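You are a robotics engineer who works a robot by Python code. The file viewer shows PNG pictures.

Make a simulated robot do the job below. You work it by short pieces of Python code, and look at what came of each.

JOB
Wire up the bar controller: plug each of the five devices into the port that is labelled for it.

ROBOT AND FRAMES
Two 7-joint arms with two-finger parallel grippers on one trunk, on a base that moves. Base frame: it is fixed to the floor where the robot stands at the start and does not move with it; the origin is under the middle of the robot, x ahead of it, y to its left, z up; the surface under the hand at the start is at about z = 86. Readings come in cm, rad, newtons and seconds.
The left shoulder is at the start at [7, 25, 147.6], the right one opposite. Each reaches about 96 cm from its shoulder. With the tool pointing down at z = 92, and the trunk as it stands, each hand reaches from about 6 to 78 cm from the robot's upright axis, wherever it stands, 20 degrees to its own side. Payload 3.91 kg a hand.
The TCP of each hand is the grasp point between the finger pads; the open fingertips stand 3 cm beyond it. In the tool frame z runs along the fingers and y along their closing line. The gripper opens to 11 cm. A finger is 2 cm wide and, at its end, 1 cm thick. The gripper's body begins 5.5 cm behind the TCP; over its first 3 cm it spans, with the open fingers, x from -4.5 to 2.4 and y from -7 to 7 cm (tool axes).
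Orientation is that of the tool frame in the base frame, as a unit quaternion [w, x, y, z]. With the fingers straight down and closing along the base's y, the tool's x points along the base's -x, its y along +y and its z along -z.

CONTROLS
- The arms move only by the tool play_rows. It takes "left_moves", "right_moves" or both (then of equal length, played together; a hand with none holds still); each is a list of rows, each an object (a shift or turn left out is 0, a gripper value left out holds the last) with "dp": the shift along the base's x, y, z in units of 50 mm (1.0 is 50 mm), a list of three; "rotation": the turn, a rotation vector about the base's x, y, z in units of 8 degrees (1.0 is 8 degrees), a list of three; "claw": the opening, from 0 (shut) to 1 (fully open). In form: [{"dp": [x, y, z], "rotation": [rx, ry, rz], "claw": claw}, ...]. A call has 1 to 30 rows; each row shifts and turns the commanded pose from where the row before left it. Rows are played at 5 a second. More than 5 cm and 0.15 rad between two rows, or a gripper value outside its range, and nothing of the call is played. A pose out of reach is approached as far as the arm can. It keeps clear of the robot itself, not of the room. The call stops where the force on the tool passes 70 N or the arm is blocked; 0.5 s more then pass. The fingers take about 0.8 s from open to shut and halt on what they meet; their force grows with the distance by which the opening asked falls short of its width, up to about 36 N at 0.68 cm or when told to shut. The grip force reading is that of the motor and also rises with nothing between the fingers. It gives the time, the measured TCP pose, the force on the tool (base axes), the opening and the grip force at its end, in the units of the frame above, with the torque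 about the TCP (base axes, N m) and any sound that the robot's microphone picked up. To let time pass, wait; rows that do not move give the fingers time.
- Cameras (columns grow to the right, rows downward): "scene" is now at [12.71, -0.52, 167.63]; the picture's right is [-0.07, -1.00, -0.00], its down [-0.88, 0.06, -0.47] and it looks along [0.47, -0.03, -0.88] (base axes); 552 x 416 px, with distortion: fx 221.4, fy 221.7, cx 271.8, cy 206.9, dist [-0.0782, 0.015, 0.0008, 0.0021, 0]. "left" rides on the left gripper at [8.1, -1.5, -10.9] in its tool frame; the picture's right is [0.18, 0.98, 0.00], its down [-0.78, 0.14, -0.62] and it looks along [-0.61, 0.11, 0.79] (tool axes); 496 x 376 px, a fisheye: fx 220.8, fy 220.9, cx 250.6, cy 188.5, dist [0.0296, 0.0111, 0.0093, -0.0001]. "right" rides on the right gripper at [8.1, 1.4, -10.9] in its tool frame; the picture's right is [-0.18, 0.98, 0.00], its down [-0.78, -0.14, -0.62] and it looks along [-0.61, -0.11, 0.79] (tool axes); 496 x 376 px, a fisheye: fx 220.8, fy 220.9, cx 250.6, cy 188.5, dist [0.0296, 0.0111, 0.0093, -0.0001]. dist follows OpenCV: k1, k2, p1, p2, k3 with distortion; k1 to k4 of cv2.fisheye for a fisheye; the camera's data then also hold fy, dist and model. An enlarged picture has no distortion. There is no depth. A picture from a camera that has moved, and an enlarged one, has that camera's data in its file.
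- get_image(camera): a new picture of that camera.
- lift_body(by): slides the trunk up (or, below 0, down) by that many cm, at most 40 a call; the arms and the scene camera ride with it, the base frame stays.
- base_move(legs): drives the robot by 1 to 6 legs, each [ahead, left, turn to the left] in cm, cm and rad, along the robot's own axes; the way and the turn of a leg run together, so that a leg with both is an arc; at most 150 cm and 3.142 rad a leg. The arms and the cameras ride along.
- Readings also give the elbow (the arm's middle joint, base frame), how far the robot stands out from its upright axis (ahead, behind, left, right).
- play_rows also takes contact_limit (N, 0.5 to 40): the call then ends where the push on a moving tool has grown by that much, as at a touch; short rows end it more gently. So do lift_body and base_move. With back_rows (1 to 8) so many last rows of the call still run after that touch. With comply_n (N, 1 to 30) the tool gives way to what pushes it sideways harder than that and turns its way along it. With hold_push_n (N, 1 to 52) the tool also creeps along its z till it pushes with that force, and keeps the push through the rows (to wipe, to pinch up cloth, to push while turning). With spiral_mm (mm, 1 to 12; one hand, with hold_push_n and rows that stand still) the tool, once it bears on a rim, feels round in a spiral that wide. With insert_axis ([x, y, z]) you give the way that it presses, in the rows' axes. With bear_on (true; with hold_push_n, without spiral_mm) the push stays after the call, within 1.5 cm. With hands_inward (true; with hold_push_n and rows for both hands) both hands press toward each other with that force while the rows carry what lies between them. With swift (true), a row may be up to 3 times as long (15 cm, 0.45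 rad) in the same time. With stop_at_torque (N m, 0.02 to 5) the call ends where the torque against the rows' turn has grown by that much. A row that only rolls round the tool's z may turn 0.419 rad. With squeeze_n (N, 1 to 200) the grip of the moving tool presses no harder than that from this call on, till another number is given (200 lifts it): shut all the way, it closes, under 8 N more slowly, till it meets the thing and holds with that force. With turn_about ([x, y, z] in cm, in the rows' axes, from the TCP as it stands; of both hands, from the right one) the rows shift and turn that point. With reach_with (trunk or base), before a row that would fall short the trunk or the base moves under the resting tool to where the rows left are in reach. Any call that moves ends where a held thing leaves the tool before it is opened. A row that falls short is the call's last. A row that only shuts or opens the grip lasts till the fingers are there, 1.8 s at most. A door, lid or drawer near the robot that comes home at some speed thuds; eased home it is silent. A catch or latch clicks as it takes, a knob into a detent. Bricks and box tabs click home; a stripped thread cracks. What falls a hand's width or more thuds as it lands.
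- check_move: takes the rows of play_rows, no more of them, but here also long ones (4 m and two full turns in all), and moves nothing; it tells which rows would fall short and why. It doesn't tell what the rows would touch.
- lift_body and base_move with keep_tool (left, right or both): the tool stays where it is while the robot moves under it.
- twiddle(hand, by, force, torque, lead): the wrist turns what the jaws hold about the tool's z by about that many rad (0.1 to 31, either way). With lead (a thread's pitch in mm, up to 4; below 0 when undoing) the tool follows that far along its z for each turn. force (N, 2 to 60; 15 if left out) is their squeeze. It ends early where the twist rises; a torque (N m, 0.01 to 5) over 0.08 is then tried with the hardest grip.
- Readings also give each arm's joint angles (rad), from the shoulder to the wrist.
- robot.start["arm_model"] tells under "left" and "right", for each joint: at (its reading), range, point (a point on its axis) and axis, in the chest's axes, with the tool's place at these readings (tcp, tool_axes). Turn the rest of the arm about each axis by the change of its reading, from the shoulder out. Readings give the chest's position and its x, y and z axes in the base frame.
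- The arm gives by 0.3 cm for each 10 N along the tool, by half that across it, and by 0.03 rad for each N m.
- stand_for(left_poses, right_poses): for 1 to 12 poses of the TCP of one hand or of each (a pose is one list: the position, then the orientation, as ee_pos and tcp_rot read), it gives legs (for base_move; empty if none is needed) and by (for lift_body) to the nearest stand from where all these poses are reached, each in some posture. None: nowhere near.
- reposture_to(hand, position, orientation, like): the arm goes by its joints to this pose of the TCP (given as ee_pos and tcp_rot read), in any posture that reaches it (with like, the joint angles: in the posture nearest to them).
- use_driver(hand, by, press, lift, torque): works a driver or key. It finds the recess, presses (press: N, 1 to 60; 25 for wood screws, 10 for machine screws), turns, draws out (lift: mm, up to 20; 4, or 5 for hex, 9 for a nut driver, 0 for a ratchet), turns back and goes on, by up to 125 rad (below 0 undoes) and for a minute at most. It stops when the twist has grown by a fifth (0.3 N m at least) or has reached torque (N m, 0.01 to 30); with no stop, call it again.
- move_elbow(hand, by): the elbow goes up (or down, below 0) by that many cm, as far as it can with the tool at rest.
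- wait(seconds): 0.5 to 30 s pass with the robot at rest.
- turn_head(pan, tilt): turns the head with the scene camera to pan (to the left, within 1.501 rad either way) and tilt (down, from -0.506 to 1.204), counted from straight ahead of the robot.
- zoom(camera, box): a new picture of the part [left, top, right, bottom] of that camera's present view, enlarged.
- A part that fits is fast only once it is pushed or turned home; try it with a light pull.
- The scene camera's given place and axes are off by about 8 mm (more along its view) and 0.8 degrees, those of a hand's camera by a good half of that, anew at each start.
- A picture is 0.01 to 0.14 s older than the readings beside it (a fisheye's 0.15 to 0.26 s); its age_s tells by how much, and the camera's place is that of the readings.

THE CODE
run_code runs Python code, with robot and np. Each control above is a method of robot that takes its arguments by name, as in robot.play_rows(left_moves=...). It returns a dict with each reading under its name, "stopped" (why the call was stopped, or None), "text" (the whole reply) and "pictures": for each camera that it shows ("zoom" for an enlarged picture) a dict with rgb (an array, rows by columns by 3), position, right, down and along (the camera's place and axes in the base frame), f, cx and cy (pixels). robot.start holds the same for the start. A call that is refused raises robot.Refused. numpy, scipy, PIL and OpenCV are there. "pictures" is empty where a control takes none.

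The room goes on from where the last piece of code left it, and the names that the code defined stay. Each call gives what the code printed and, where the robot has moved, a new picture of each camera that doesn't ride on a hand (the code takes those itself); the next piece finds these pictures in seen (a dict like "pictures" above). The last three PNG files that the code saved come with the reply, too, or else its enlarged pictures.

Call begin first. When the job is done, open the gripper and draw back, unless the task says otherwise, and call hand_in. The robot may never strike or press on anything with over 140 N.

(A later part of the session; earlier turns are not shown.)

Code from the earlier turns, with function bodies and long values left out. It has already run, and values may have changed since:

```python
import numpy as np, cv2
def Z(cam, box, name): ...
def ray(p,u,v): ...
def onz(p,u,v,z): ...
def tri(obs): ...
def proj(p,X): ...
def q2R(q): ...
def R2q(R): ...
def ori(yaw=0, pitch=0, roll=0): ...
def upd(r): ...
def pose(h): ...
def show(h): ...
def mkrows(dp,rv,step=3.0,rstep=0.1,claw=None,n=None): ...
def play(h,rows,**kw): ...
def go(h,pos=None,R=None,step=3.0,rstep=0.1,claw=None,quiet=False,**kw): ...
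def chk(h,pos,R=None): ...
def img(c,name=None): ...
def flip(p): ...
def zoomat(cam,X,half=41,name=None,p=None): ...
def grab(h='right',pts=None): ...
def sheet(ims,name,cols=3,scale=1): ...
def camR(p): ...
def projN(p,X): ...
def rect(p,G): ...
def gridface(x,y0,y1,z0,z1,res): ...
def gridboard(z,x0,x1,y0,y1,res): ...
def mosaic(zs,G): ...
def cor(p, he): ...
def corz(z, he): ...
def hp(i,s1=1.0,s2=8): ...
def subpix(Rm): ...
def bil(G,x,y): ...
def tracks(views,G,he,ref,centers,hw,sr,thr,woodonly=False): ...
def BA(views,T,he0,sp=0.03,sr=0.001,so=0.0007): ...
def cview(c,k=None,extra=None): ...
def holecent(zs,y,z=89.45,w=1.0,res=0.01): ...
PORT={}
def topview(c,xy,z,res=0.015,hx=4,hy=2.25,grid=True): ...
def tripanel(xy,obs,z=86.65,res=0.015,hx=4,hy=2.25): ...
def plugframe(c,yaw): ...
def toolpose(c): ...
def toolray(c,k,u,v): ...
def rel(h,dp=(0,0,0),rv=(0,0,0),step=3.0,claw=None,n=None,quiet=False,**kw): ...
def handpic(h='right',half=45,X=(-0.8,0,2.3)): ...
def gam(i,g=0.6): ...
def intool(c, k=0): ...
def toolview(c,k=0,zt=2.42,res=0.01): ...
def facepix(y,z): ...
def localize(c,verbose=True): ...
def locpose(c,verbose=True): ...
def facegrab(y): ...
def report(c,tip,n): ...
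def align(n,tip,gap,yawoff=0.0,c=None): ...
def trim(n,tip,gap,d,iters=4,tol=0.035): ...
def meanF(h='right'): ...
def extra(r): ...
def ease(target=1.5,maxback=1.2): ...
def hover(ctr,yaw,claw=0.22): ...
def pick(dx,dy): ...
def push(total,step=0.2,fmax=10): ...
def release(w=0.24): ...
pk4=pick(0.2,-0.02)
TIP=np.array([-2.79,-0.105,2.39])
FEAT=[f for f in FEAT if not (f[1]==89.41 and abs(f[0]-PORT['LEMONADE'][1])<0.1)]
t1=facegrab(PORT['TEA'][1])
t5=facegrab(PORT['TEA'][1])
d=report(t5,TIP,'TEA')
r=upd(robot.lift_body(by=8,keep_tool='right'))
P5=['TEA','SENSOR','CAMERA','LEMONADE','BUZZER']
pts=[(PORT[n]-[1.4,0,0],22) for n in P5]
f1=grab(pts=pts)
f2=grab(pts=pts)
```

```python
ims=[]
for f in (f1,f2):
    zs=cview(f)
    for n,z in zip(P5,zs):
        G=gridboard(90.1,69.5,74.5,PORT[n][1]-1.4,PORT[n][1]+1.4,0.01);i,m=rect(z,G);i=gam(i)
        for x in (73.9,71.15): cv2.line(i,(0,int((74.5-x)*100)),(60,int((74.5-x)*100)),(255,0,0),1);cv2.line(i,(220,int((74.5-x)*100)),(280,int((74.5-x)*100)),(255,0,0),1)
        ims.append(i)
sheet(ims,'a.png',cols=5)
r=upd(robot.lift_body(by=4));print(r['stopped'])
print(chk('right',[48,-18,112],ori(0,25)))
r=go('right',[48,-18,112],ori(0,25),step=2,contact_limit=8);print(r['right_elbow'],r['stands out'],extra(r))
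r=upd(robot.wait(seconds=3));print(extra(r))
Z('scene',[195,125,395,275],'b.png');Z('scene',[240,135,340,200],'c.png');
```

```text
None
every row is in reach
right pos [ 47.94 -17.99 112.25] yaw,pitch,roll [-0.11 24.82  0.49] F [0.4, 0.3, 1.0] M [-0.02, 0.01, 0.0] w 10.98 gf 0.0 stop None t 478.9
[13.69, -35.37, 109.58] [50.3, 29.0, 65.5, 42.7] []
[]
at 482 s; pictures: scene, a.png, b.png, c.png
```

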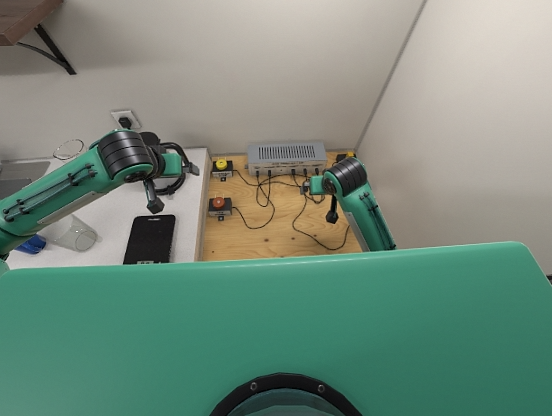

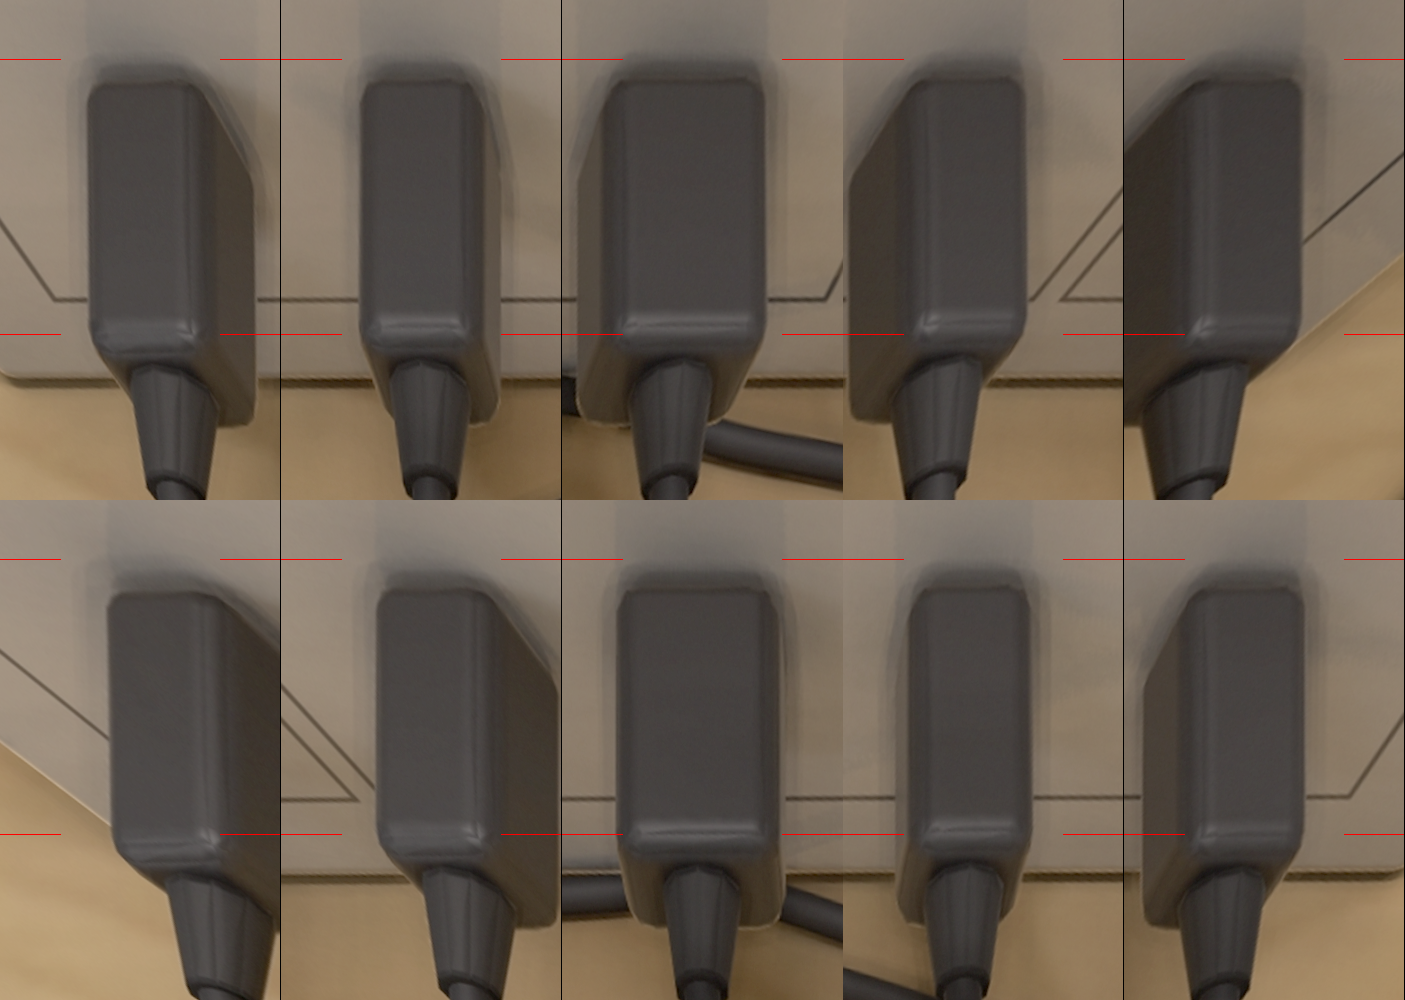

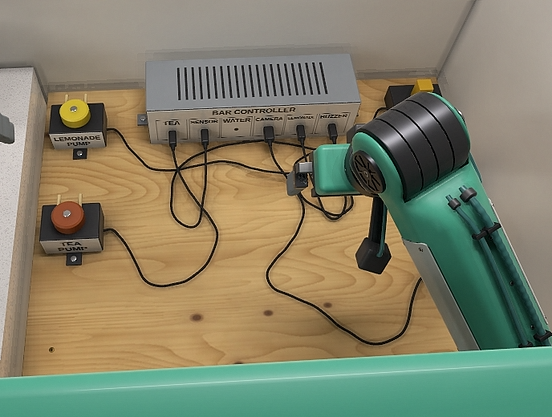

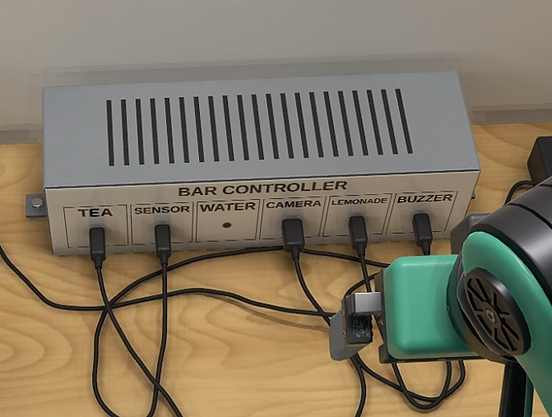

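Request:
hand_in()

```text
Handed in.
```

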